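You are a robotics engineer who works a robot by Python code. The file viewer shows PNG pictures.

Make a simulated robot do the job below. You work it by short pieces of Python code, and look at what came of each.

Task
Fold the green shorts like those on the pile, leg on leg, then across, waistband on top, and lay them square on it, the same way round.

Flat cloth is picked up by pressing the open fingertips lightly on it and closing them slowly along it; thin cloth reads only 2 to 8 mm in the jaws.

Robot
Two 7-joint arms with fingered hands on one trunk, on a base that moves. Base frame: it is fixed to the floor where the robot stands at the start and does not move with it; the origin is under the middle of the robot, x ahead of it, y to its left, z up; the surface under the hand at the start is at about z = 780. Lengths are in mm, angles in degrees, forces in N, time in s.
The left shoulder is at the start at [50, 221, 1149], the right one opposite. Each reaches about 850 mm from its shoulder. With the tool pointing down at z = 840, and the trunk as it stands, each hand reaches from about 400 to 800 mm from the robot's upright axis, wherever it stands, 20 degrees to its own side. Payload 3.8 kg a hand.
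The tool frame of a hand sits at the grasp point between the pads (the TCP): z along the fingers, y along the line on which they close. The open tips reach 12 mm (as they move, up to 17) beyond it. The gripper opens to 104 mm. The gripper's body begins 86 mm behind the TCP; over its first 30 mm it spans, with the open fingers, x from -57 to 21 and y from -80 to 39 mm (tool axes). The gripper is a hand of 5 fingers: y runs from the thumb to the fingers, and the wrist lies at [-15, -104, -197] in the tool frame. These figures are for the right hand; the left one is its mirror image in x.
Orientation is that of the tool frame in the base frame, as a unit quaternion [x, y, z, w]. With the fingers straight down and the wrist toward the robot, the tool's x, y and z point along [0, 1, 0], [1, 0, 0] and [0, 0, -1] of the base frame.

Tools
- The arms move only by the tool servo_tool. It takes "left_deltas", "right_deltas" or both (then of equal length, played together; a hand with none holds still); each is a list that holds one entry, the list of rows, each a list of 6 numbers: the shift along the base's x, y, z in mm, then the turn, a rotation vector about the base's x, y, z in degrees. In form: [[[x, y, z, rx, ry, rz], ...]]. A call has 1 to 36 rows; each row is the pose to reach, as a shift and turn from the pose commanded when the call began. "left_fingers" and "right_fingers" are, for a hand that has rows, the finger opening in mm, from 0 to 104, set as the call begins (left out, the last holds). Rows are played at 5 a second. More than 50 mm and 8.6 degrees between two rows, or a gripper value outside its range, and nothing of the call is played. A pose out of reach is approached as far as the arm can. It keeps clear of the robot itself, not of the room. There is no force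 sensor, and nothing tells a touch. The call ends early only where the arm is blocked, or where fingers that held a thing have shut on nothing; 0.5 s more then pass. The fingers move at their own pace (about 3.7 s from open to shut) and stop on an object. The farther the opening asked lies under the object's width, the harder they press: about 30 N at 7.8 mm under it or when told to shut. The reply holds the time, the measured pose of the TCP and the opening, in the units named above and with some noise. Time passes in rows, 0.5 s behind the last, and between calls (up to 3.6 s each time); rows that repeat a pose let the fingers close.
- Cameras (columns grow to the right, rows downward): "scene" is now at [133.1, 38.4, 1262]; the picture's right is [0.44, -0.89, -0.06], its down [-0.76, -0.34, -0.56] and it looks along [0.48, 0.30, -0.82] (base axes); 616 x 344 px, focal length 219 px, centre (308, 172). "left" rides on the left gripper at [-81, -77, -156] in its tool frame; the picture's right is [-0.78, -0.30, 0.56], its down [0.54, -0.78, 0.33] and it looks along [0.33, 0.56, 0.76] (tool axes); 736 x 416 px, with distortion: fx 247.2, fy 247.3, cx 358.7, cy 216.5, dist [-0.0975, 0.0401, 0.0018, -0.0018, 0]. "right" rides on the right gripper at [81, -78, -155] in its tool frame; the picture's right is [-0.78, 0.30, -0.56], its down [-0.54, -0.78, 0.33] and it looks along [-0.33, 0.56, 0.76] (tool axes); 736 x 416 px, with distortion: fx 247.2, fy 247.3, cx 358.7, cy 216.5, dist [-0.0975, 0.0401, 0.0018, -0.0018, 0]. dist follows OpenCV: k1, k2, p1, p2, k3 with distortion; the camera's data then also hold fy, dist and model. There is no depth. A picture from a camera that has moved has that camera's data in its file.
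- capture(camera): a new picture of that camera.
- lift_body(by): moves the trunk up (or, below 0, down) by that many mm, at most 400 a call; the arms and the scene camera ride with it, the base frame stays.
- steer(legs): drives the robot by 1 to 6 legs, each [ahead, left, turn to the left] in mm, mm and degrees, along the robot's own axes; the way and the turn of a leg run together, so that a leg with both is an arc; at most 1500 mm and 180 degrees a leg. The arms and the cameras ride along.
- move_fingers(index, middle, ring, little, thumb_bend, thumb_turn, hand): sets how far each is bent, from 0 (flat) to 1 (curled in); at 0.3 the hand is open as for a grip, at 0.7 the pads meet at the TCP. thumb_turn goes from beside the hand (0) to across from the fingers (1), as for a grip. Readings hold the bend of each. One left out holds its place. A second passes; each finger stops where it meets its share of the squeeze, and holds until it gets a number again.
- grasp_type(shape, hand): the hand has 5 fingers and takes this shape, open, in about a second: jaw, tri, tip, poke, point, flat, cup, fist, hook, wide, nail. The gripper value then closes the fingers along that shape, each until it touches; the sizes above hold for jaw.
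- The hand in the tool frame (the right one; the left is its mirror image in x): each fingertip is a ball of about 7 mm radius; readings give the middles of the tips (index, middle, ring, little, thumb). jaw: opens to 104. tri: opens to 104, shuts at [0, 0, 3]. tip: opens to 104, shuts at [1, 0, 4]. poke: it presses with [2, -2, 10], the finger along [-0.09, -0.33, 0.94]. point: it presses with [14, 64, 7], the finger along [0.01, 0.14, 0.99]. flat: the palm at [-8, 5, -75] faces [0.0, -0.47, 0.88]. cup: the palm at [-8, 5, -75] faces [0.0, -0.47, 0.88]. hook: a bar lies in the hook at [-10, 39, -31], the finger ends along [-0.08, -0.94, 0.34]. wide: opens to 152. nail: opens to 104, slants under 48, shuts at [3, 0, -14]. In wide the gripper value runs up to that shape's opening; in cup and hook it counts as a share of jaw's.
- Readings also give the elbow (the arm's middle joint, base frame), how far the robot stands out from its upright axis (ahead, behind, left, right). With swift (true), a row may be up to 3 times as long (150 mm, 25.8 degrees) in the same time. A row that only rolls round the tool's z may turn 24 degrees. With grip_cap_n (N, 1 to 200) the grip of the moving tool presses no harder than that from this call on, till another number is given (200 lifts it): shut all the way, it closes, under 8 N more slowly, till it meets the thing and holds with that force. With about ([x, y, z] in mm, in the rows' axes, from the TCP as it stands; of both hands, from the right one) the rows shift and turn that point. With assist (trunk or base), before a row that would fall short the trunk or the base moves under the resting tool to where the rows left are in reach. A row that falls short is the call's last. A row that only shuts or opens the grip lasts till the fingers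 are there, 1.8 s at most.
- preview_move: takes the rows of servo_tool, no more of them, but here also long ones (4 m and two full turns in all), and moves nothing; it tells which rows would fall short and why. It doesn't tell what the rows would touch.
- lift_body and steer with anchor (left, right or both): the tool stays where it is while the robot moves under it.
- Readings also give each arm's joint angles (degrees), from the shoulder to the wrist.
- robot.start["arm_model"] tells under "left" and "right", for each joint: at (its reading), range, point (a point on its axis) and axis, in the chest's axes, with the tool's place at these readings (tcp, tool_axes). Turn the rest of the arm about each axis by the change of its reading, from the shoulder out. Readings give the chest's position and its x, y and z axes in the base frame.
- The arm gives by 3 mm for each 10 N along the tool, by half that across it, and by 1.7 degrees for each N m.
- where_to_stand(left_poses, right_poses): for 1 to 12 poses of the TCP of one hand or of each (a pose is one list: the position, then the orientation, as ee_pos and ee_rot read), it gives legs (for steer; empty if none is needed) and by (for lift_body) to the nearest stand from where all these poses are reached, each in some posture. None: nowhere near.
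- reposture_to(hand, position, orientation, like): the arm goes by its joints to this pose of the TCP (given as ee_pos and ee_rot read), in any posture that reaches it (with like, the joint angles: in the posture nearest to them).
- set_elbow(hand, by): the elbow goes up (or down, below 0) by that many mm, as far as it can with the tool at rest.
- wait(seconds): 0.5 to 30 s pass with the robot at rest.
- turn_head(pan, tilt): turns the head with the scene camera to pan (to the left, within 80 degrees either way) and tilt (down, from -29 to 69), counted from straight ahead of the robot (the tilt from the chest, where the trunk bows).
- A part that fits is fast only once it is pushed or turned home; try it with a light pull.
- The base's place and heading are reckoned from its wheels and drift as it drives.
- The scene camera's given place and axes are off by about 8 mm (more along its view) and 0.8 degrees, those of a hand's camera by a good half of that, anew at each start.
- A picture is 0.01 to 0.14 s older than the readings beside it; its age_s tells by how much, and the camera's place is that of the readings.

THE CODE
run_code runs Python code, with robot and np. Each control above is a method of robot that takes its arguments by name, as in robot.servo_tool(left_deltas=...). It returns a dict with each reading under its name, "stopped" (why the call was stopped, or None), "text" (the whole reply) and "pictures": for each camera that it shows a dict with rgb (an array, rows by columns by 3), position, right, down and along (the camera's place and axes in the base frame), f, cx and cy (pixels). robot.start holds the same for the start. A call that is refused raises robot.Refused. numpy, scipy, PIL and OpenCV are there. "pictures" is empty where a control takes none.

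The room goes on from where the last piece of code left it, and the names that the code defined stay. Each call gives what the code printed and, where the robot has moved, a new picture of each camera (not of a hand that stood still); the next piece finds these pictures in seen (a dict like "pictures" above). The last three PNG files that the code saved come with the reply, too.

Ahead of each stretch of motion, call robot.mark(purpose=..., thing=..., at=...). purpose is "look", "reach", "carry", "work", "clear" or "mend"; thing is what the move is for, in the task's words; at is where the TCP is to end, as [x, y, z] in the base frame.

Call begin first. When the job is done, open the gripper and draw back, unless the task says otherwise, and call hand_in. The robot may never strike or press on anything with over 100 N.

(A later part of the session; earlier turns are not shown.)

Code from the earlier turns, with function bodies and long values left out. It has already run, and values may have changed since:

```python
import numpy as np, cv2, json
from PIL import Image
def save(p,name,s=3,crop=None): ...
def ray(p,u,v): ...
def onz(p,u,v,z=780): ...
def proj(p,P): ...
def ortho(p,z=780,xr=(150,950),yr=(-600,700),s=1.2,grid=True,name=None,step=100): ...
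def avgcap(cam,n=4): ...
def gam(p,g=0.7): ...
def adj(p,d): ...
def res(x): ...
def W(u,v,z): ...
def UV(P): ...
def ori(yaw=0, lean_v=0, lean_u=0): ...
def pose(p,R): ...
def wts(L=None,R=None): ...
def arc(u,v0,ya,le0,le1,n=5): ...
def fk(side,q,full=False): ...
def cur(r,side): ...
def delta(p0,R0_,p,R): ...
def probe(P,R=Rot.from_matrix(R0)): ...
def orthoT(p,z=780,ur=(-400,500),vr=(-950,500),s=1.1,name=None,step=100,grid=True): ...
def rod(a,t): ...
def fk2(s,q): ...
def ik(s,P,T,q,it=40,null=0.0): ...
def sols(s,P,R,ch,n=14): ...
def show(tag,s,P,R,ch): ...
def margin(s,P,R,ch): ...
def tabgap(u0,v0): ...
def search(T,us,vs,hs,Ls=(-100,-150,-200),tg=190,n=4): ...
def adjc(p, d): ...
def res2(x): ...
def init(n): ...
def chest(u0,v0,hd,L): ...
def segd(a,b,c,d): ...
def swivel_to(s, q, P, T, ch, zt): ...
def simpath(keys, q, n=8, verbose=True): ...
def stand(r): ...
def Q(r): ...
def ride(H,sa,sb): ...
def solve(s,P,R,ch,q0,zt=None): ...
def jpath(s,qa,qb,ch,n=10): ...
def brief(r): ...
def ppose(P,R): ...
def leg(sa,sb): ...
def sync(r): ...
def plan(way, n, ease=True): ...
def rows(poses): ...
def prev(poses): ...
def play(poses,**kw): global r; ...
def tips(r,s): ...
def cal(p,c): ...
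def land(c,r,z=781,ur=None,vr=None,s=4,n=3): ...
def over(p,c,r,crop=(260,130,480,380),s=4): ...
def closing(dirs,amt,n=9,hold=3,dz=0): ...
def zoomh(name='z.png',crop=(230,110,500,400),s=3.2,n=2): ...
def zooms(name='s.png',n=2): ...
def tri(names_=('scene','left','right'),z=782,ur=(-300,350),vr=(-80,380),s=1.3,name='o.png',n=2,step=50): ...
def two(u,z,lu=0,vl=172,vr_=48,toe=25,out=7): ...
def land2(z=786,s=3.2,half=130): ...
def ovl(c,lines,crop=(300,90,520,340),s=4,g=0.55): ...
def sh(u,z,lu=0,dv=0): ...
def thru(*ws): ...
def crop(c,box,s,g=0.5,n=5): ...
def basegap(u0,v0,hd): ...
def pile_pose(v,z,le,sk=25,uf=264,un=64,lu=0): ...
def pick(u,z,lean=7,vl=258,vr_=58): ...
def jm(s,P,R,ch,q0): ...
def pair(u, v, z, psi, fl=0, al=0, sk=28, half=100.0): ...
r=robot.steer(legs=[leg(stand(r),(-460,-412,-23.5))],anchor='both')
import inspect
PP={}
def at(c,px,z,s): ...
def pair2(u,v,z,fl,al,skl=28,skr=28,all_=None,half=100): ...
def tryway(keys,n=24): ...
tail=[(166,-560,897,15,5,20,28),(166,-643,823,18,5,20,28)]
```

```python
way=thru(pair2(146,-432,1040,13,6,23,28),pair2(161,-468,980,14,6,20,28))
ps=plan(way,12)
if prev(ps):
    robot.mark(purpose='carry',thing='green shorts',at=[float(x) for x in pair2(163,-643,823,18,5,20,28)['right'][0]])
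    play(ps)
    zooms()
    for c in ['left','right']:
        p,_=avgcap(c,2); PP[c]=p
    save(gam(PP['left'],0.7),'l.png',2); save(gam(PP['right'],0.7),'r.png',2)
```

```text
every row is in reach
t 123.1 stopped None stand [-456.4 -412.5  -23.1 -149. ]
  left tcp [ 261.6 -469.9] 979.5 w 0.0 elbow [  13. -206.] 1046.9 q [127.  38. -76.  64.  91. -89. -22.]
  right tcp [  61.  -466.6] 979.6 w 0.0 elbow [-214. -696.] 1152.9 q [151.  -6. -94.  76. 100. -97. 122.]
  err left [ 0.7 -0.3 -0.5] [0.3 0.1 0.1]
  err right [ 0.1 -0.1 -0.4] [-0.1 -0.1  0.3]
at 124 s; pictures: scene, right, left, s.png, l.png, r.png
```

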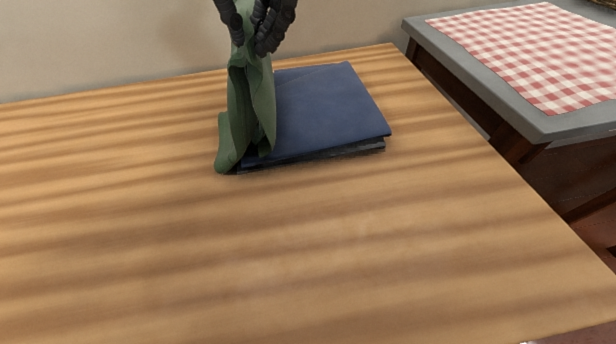

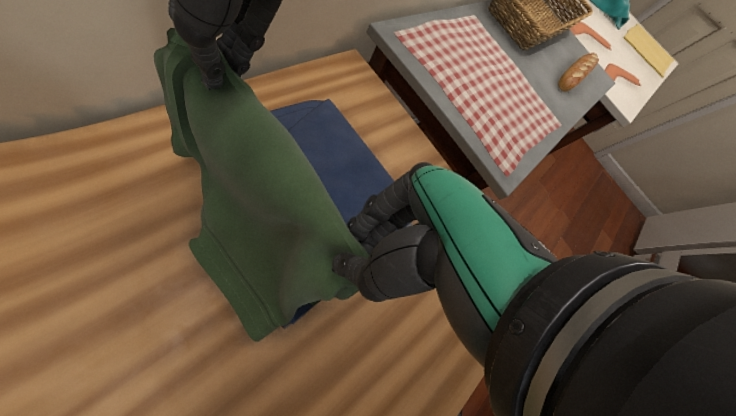

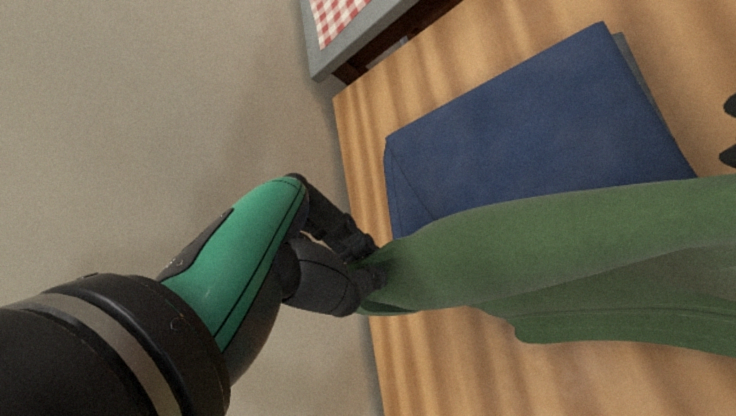

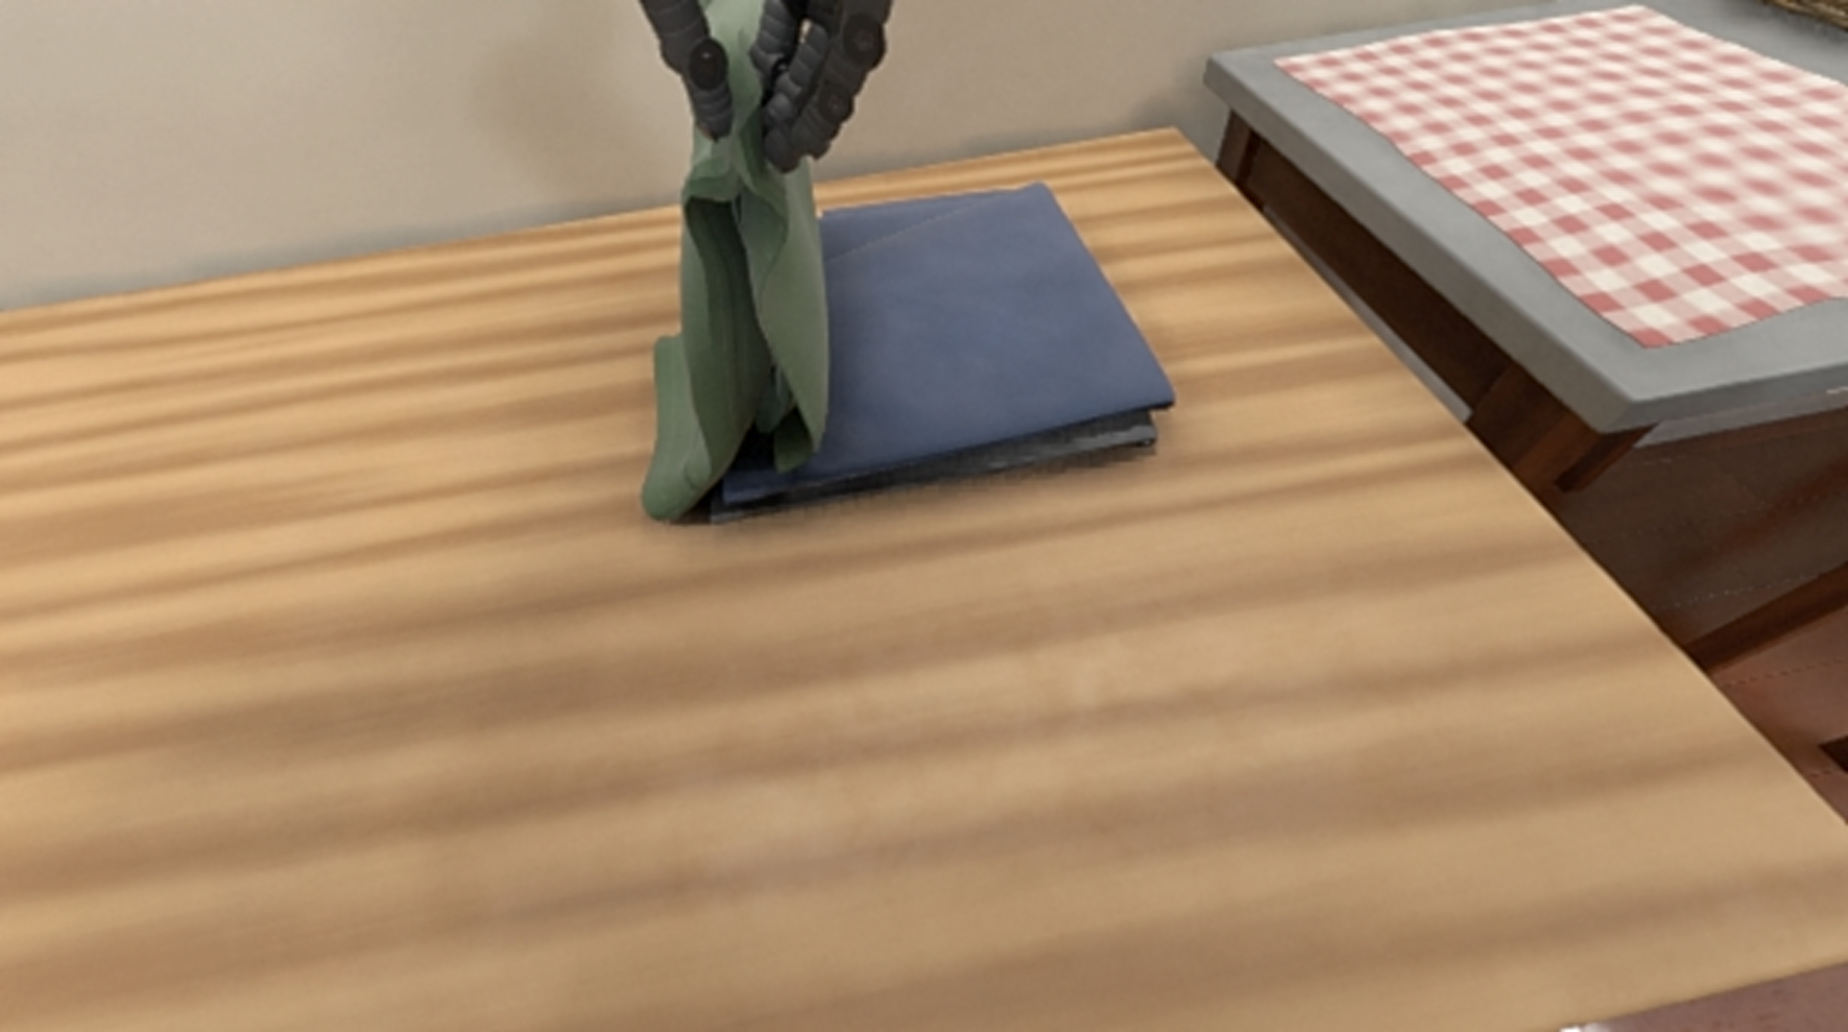

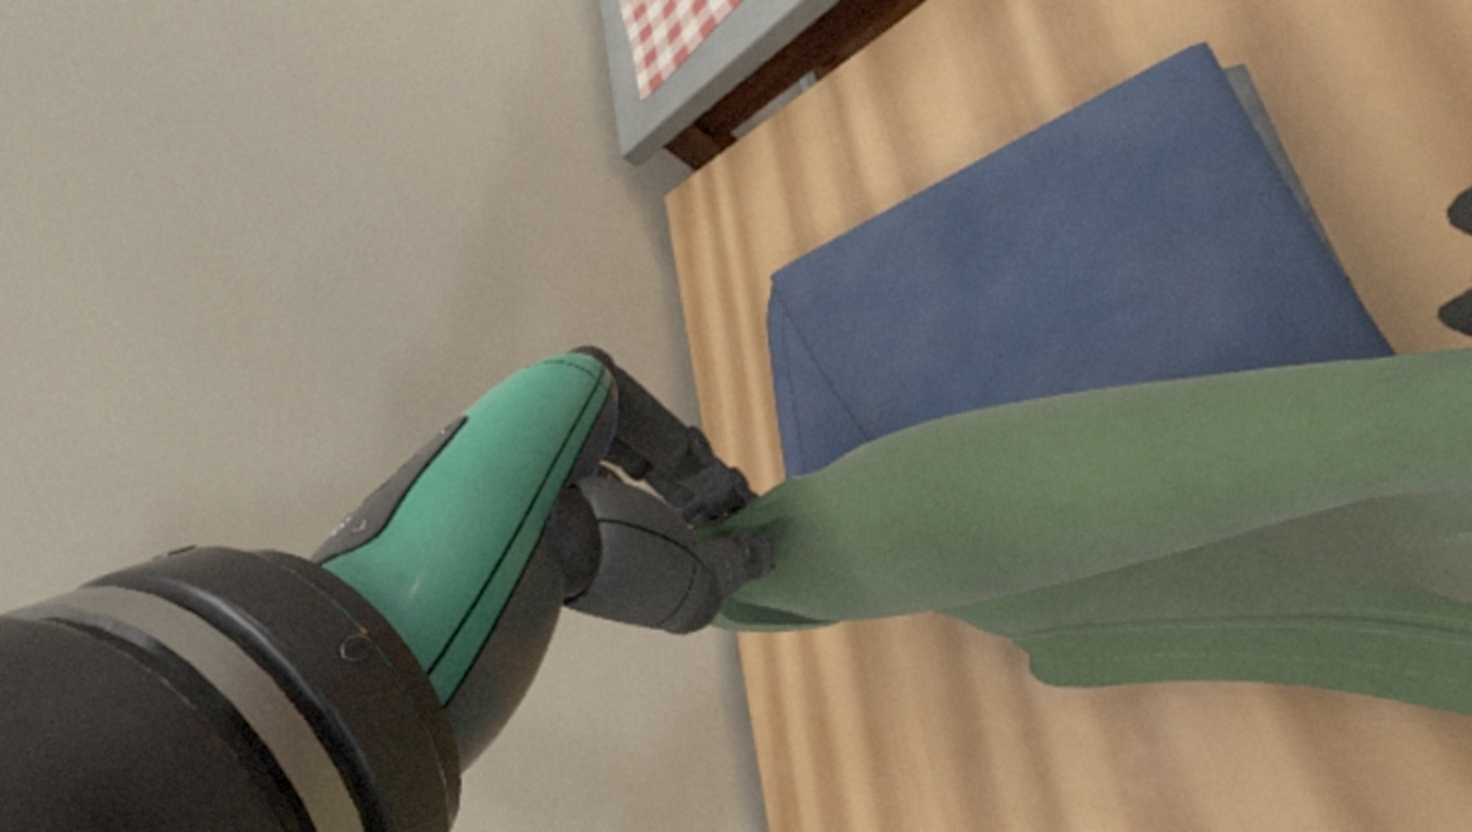

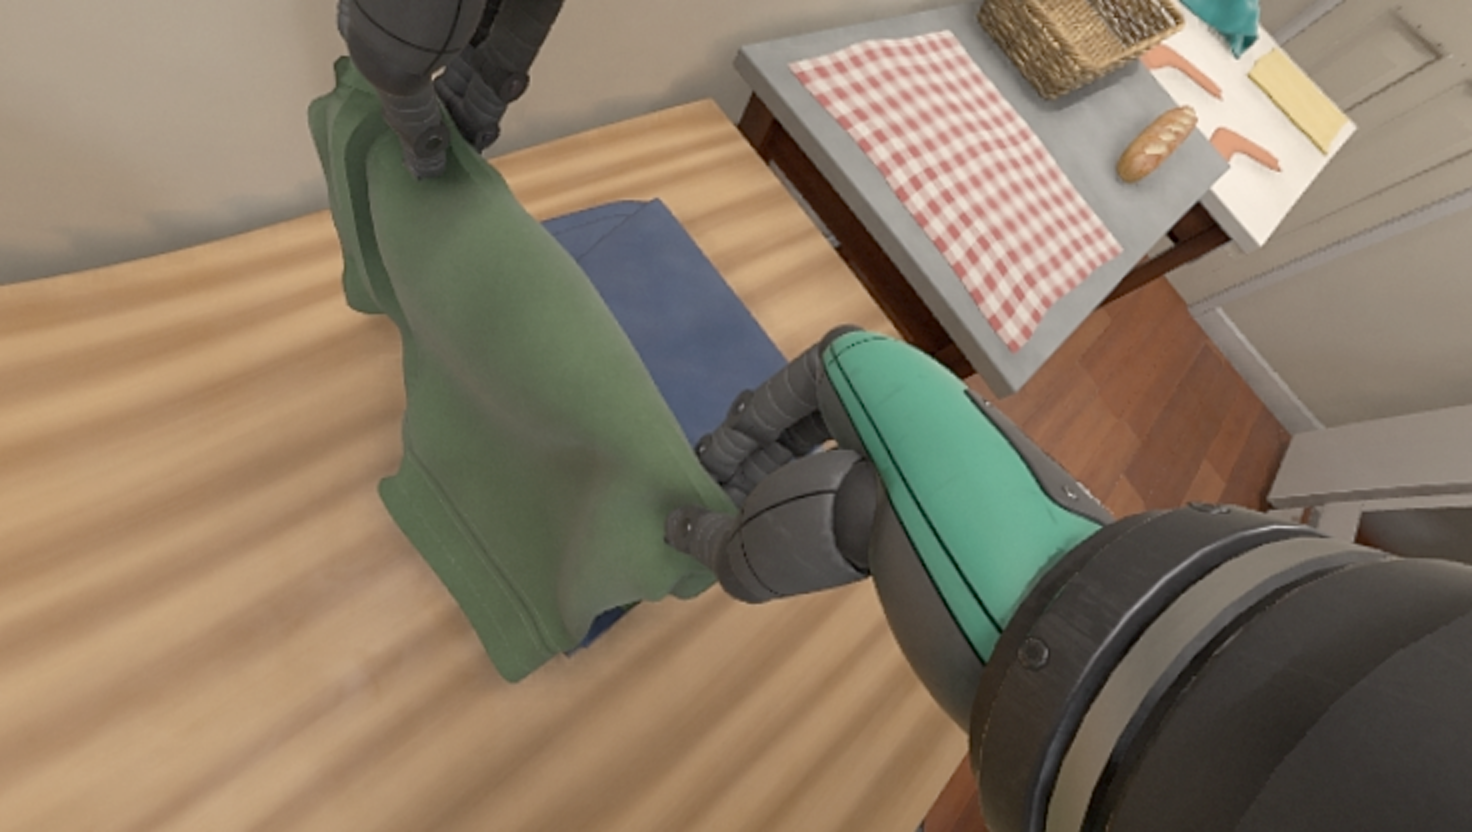

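```python
way=thru(pair2(163,-520,947,15,6,20,28),pair2(164,-580,893,16,5,20,28),pair2(164,-638,826,19,5,20,28))
ps=plan(way,16)
if prev(ps):
    play(ps)
    zooms()
    for c in ['left','right']:
        p,_=avgcap(c,2); PP[c]=p
    save(gam(PP['left'],0.7),'l.png',2); save(gam(PP['right'],0.7),'r.png',2)
    print(tips(r,'left'),tips(r,'right'))
```

```text
every row is in reach
t 127.2 stopped None stand [-456.4 -412.4  -23.1 -149. ]
  left tcp [ 263.6 -637.6] 829.4 w 0.0 elbow [   5. -363.] 997.9 q [116.   7. -81.  36.  82. -76. -22.]
  right tcp [  63.6 -635.8] 827.8 w 0.0 elbow [-244. -853.] 1071.1 q [ 134.   25. -104.  103.   83.  -81.  121.]
  err left [-0.8  1.8  3.4] [-0.1 -0.1  0.1]
  err right [-0.6  0.5  1.8] [-0.   0.   0.3]
[[ 260.1 -643.6  821.4]
 [ 274.4 -636.7  824.5]
 [ 290.1 -629.   834. ]
 [ 303.5 -629.5  848.6]
 [ 257.5 -626.9  829.7]] [[  74.7 -640.1  822. ]
 [  57.5 -643.5  819.2]
 [  39.1 -648.3  822.5]
 [  25.7 -660.2  828.4]
 [  63.7 -626.6  828. ]]
at 127 s; pictures: scene, right, left, s.png, l.png, r.png
```

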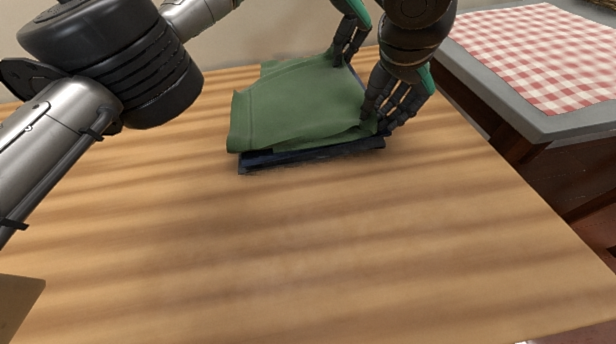

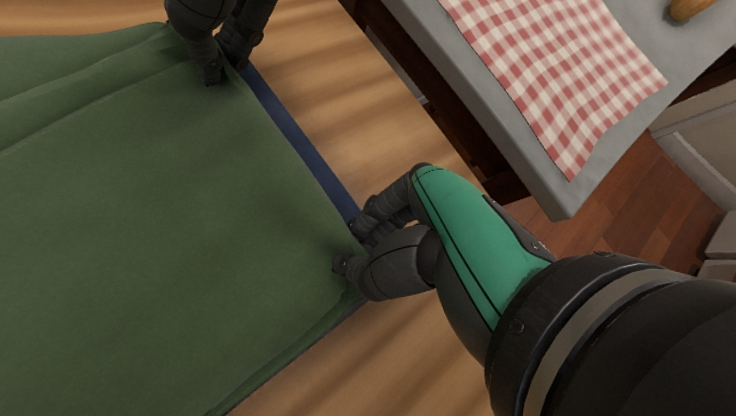

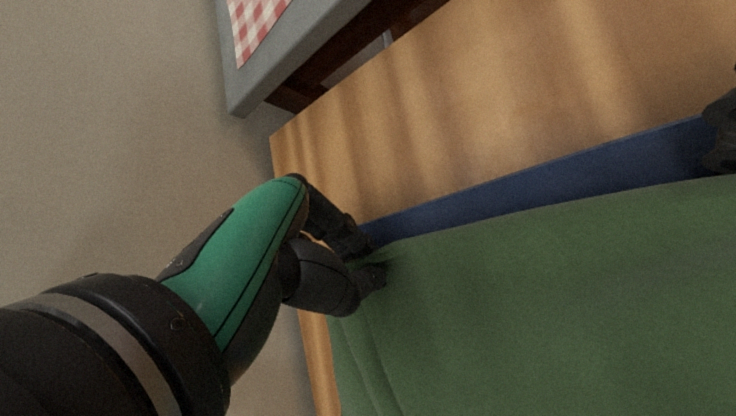

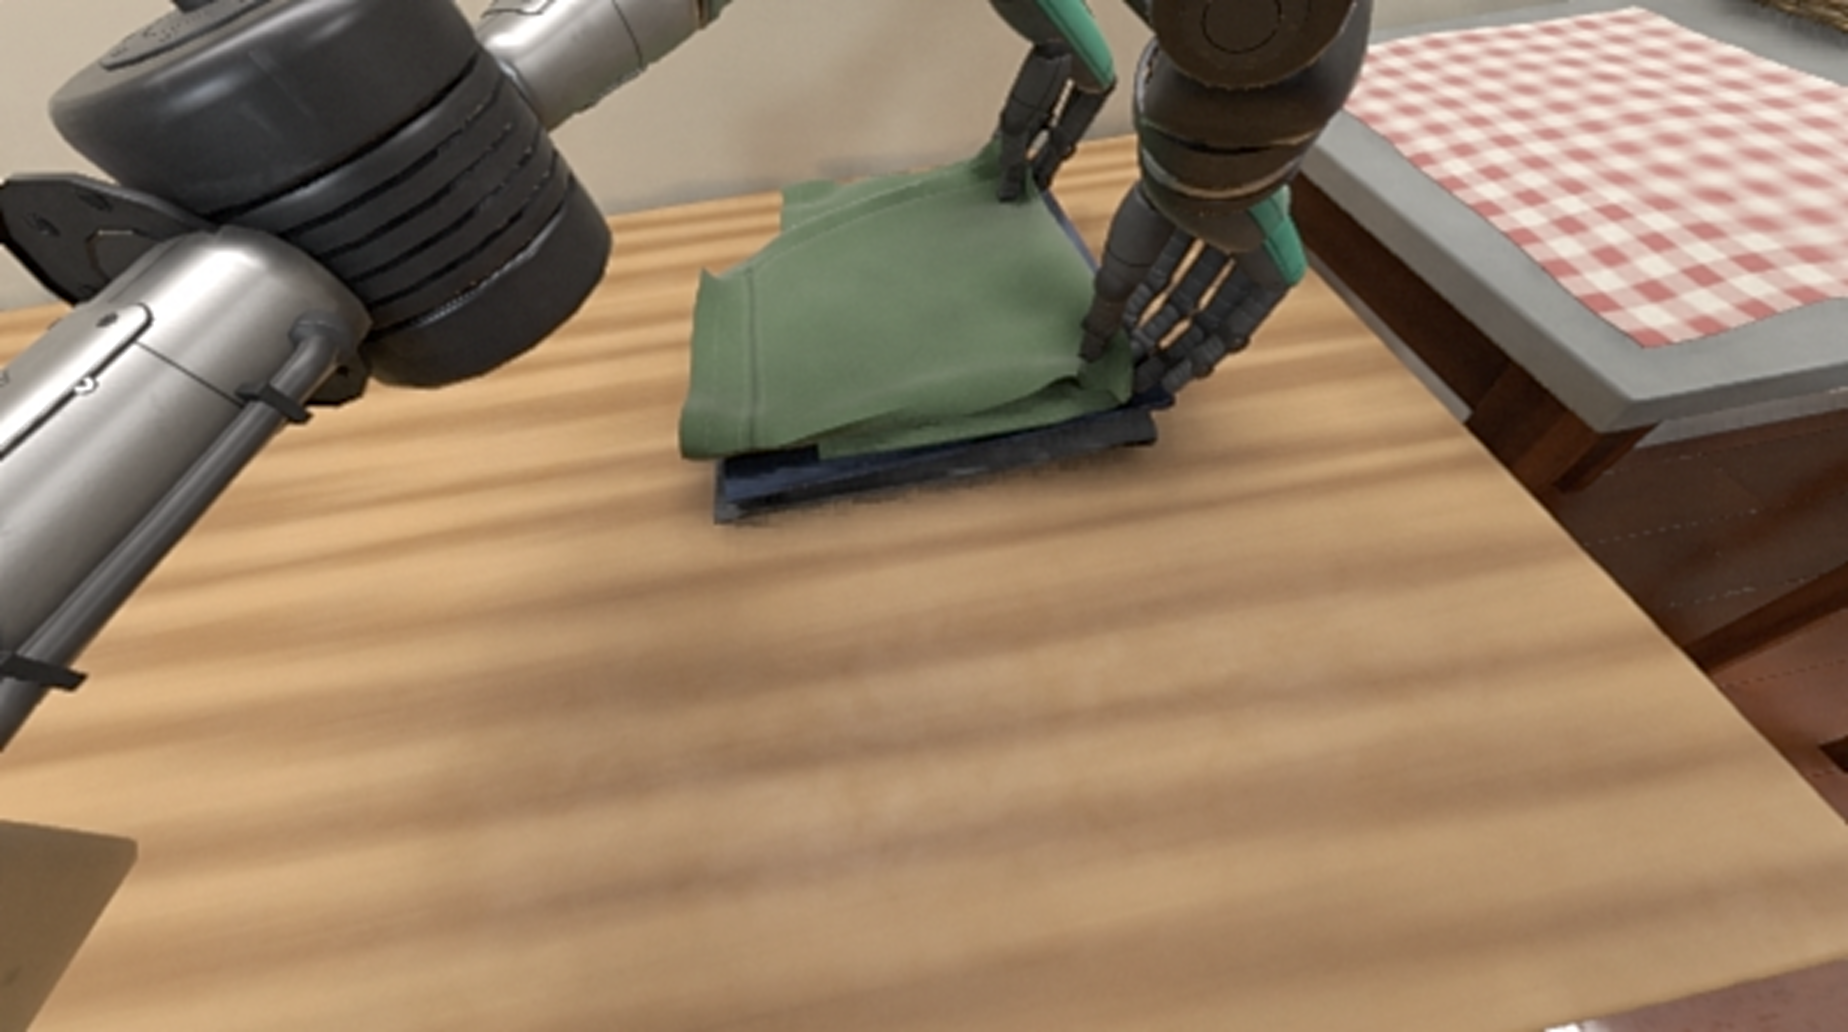

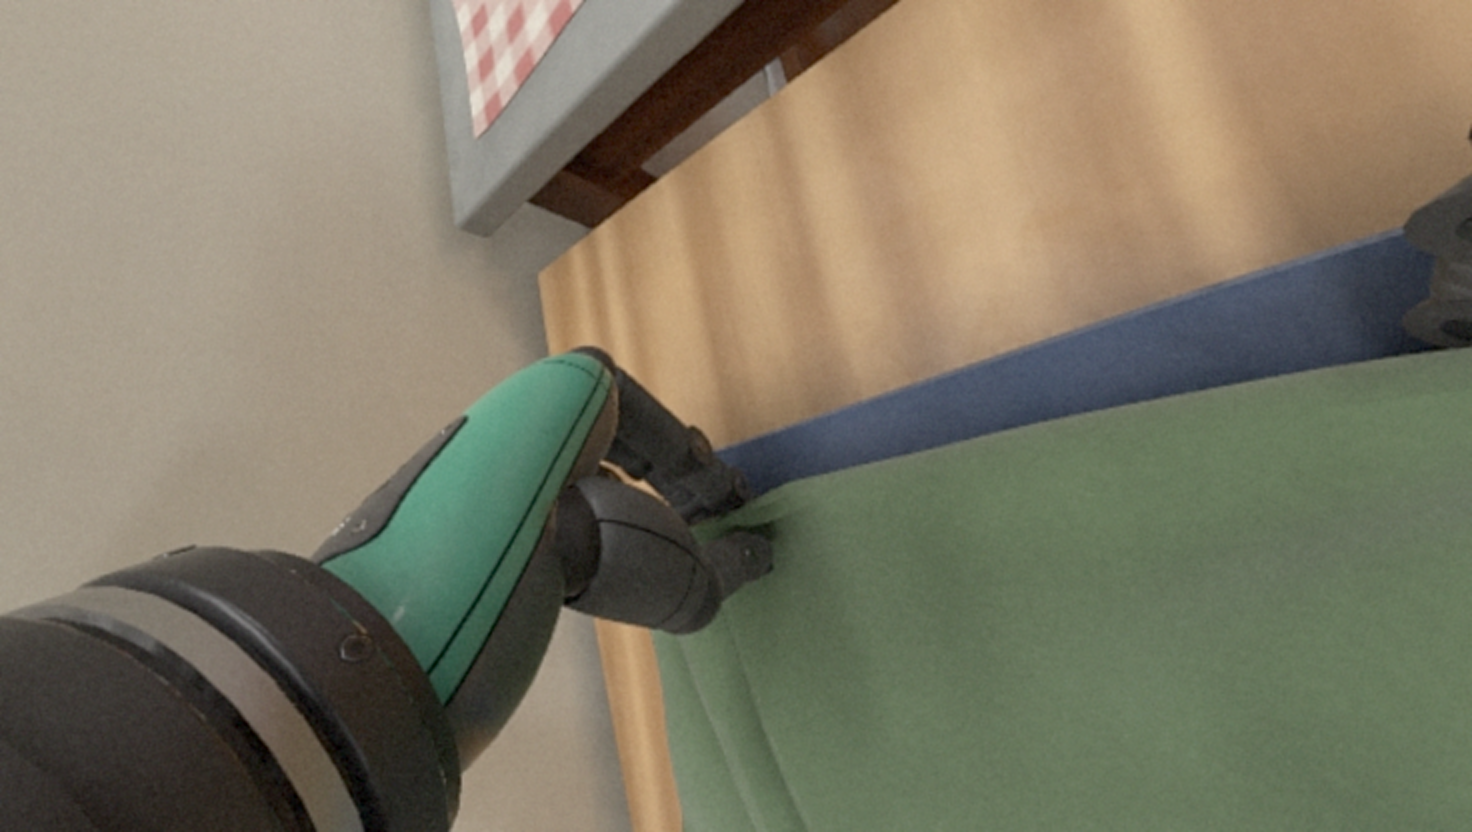

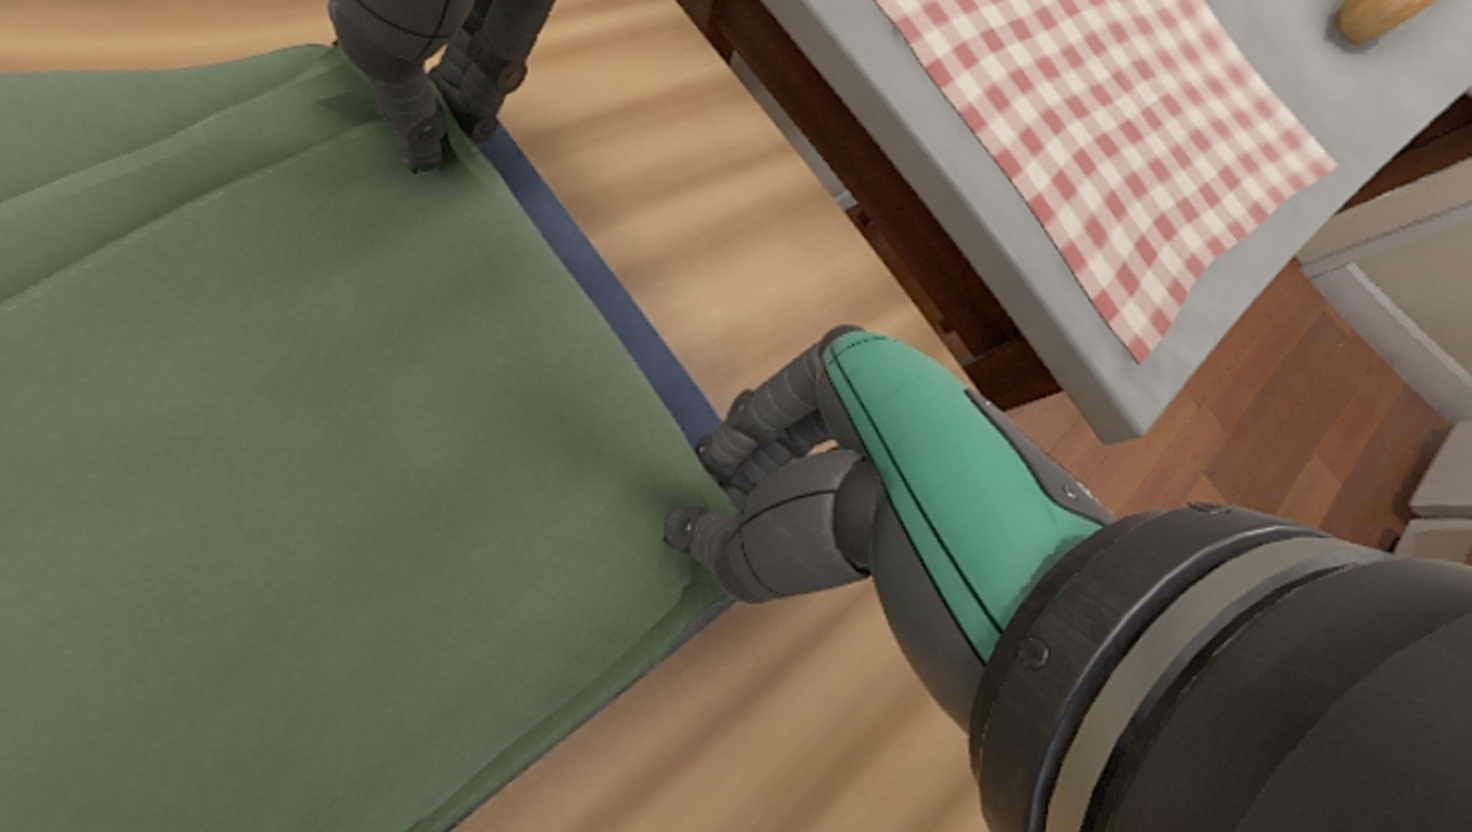

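```python
old=PP.copy()
PP2=tri(ur=(-30,400),vr=(-730,-330),z=812,s=1.6,n=3)
print(UV(np.array(PP2['scene']['position'])),PP2['scene']['position'][2])
Image.fromarray(crop('scene',(215,40,410,185),8,0.6,5)).save('c.png')
```

```text
[-222.7 -491.8] 1081.3
at 127 s; pictures: o.png, c.png
```

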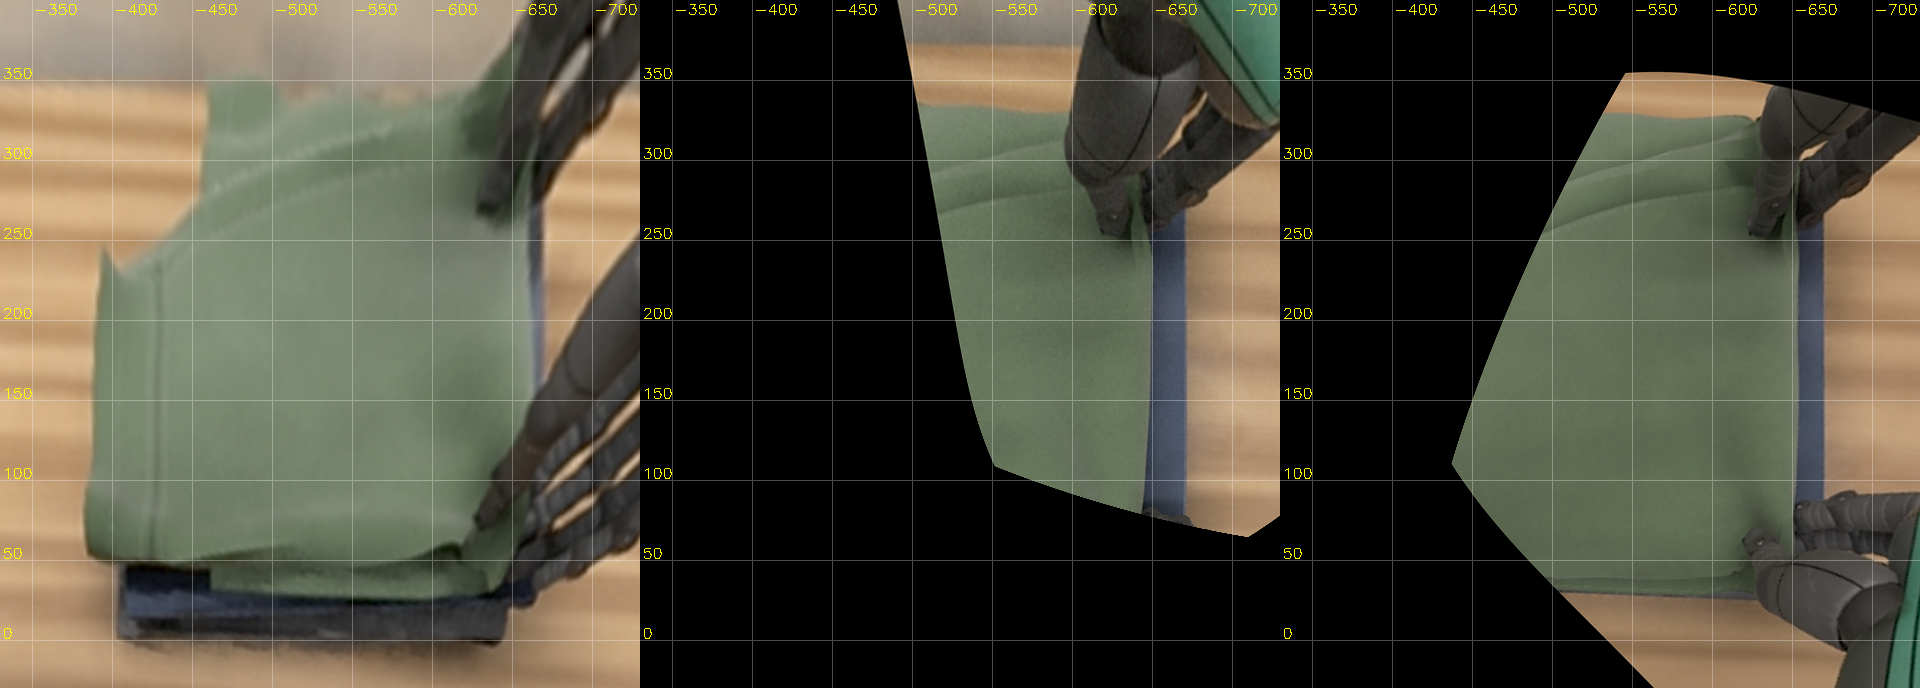

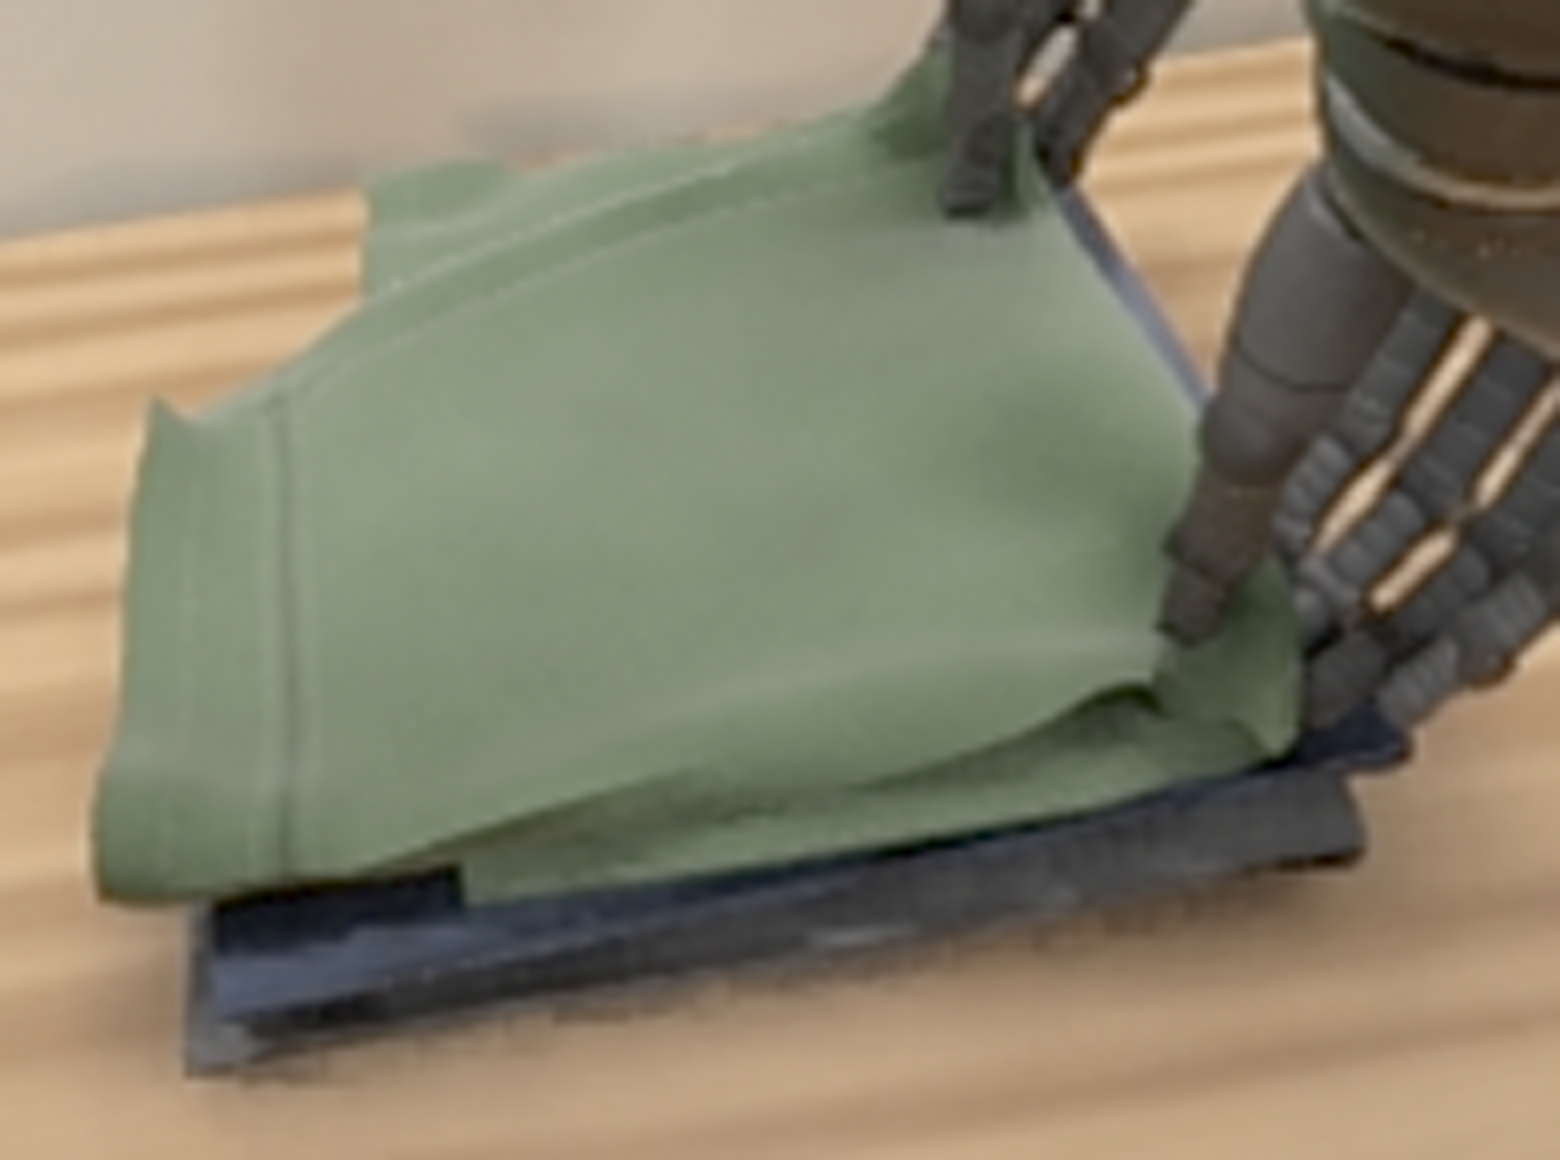

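```python
ps=plan(thru(pair2(157,-654,832,19,5,20,28)),4)
if prev(ps):
    robot.mark(purpose='carry',thing='green shorts',at=[float(x) for x in ps['right'][-1][0]])
    play(ps)
    ps=plan(thru(pair2(158,-658,838,19,5,20,28),pair2(160,-666,848,19,5,20,28)),13,ease=False)
    if prev(ps):
        robot.mark(purpose='clear',thing='green shorts',at=[float(x) for x in ps['right'][-1][0]])
        play(ps,left_fingers=80,right_fingers=80)
    print(tips(r,'left'),tips(r,'right'))
    Image.fromarray(crop('scene',(215,30,430,185),7,0.6,3)).save('c.png')
    for c in ['left','right']:
        p,_=avgcap(c,2); PP[c]=p
    save(gam(PP['left'],0.6),'l.png',2); save(gam(PP['right'],0.6),'r.png',2)
```

```text
every row is in reach
t 128.5 stopped None stand [-456.4 -412.5  -23.1 -149. ]
  left tcp [ 257.2 -656.2] 832.3 w 0.0 elbow [  -3. -382.] 1001.0 q [116.   3. -81.  32.  82. -76. -22.]
  right tcp [  57.3 -652.6] 831.9 w 0.0 elbow [-256. -865.] 1070.8 q [ 134.   28. -103.  105.   83.  -82.  120.]
  err left [ 0.4 -0.6  0.3] [-0.1 -0.2 -0.1]
  err right [ 0.3 -0.1 -0.1] [-0.   0.   0.2]
every row is in reach
t 131.6 stopped None stand [-456.4 -412.5  -23.1 -149. ]
  left tcp [ 258.  -666.6] 846.8 w 78.1 elbow [ -23. -414.] 1012.1 q [118.  -4. -79.  20.  82. -77. -27.]
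  right tcp [  60. -665.] 847.5 w 78.7 elbow [-263. -868.] 1077.0 q [ 136.   30. -103.  104.   85.  -82.  117.]
  err left [-2.1  0.4 -1.2] [-0.1 -0.   0.1]
  err right [ 0.1 -0.5 -0.5] [-0.   0.   0.2]
[[ 268.6 -709.2  828.7]
 [ 285.  -703.7  832.4]
 [ 300.6 -699.8  838.7]
 [ 313.4 -701.4  855.4]
 [ 242.  -622.5  858. ]] [[  87.4 -700.8  833.7]
 [  72.2 -707.8  830.3]
 [  58.1 -717.4  829.2]
 [  44.  -728.6  839.8]
 [  37.8 -623.4  857.2]]
at 132 s; pictures: scene, right, left, c.png, l.png, r.png
```

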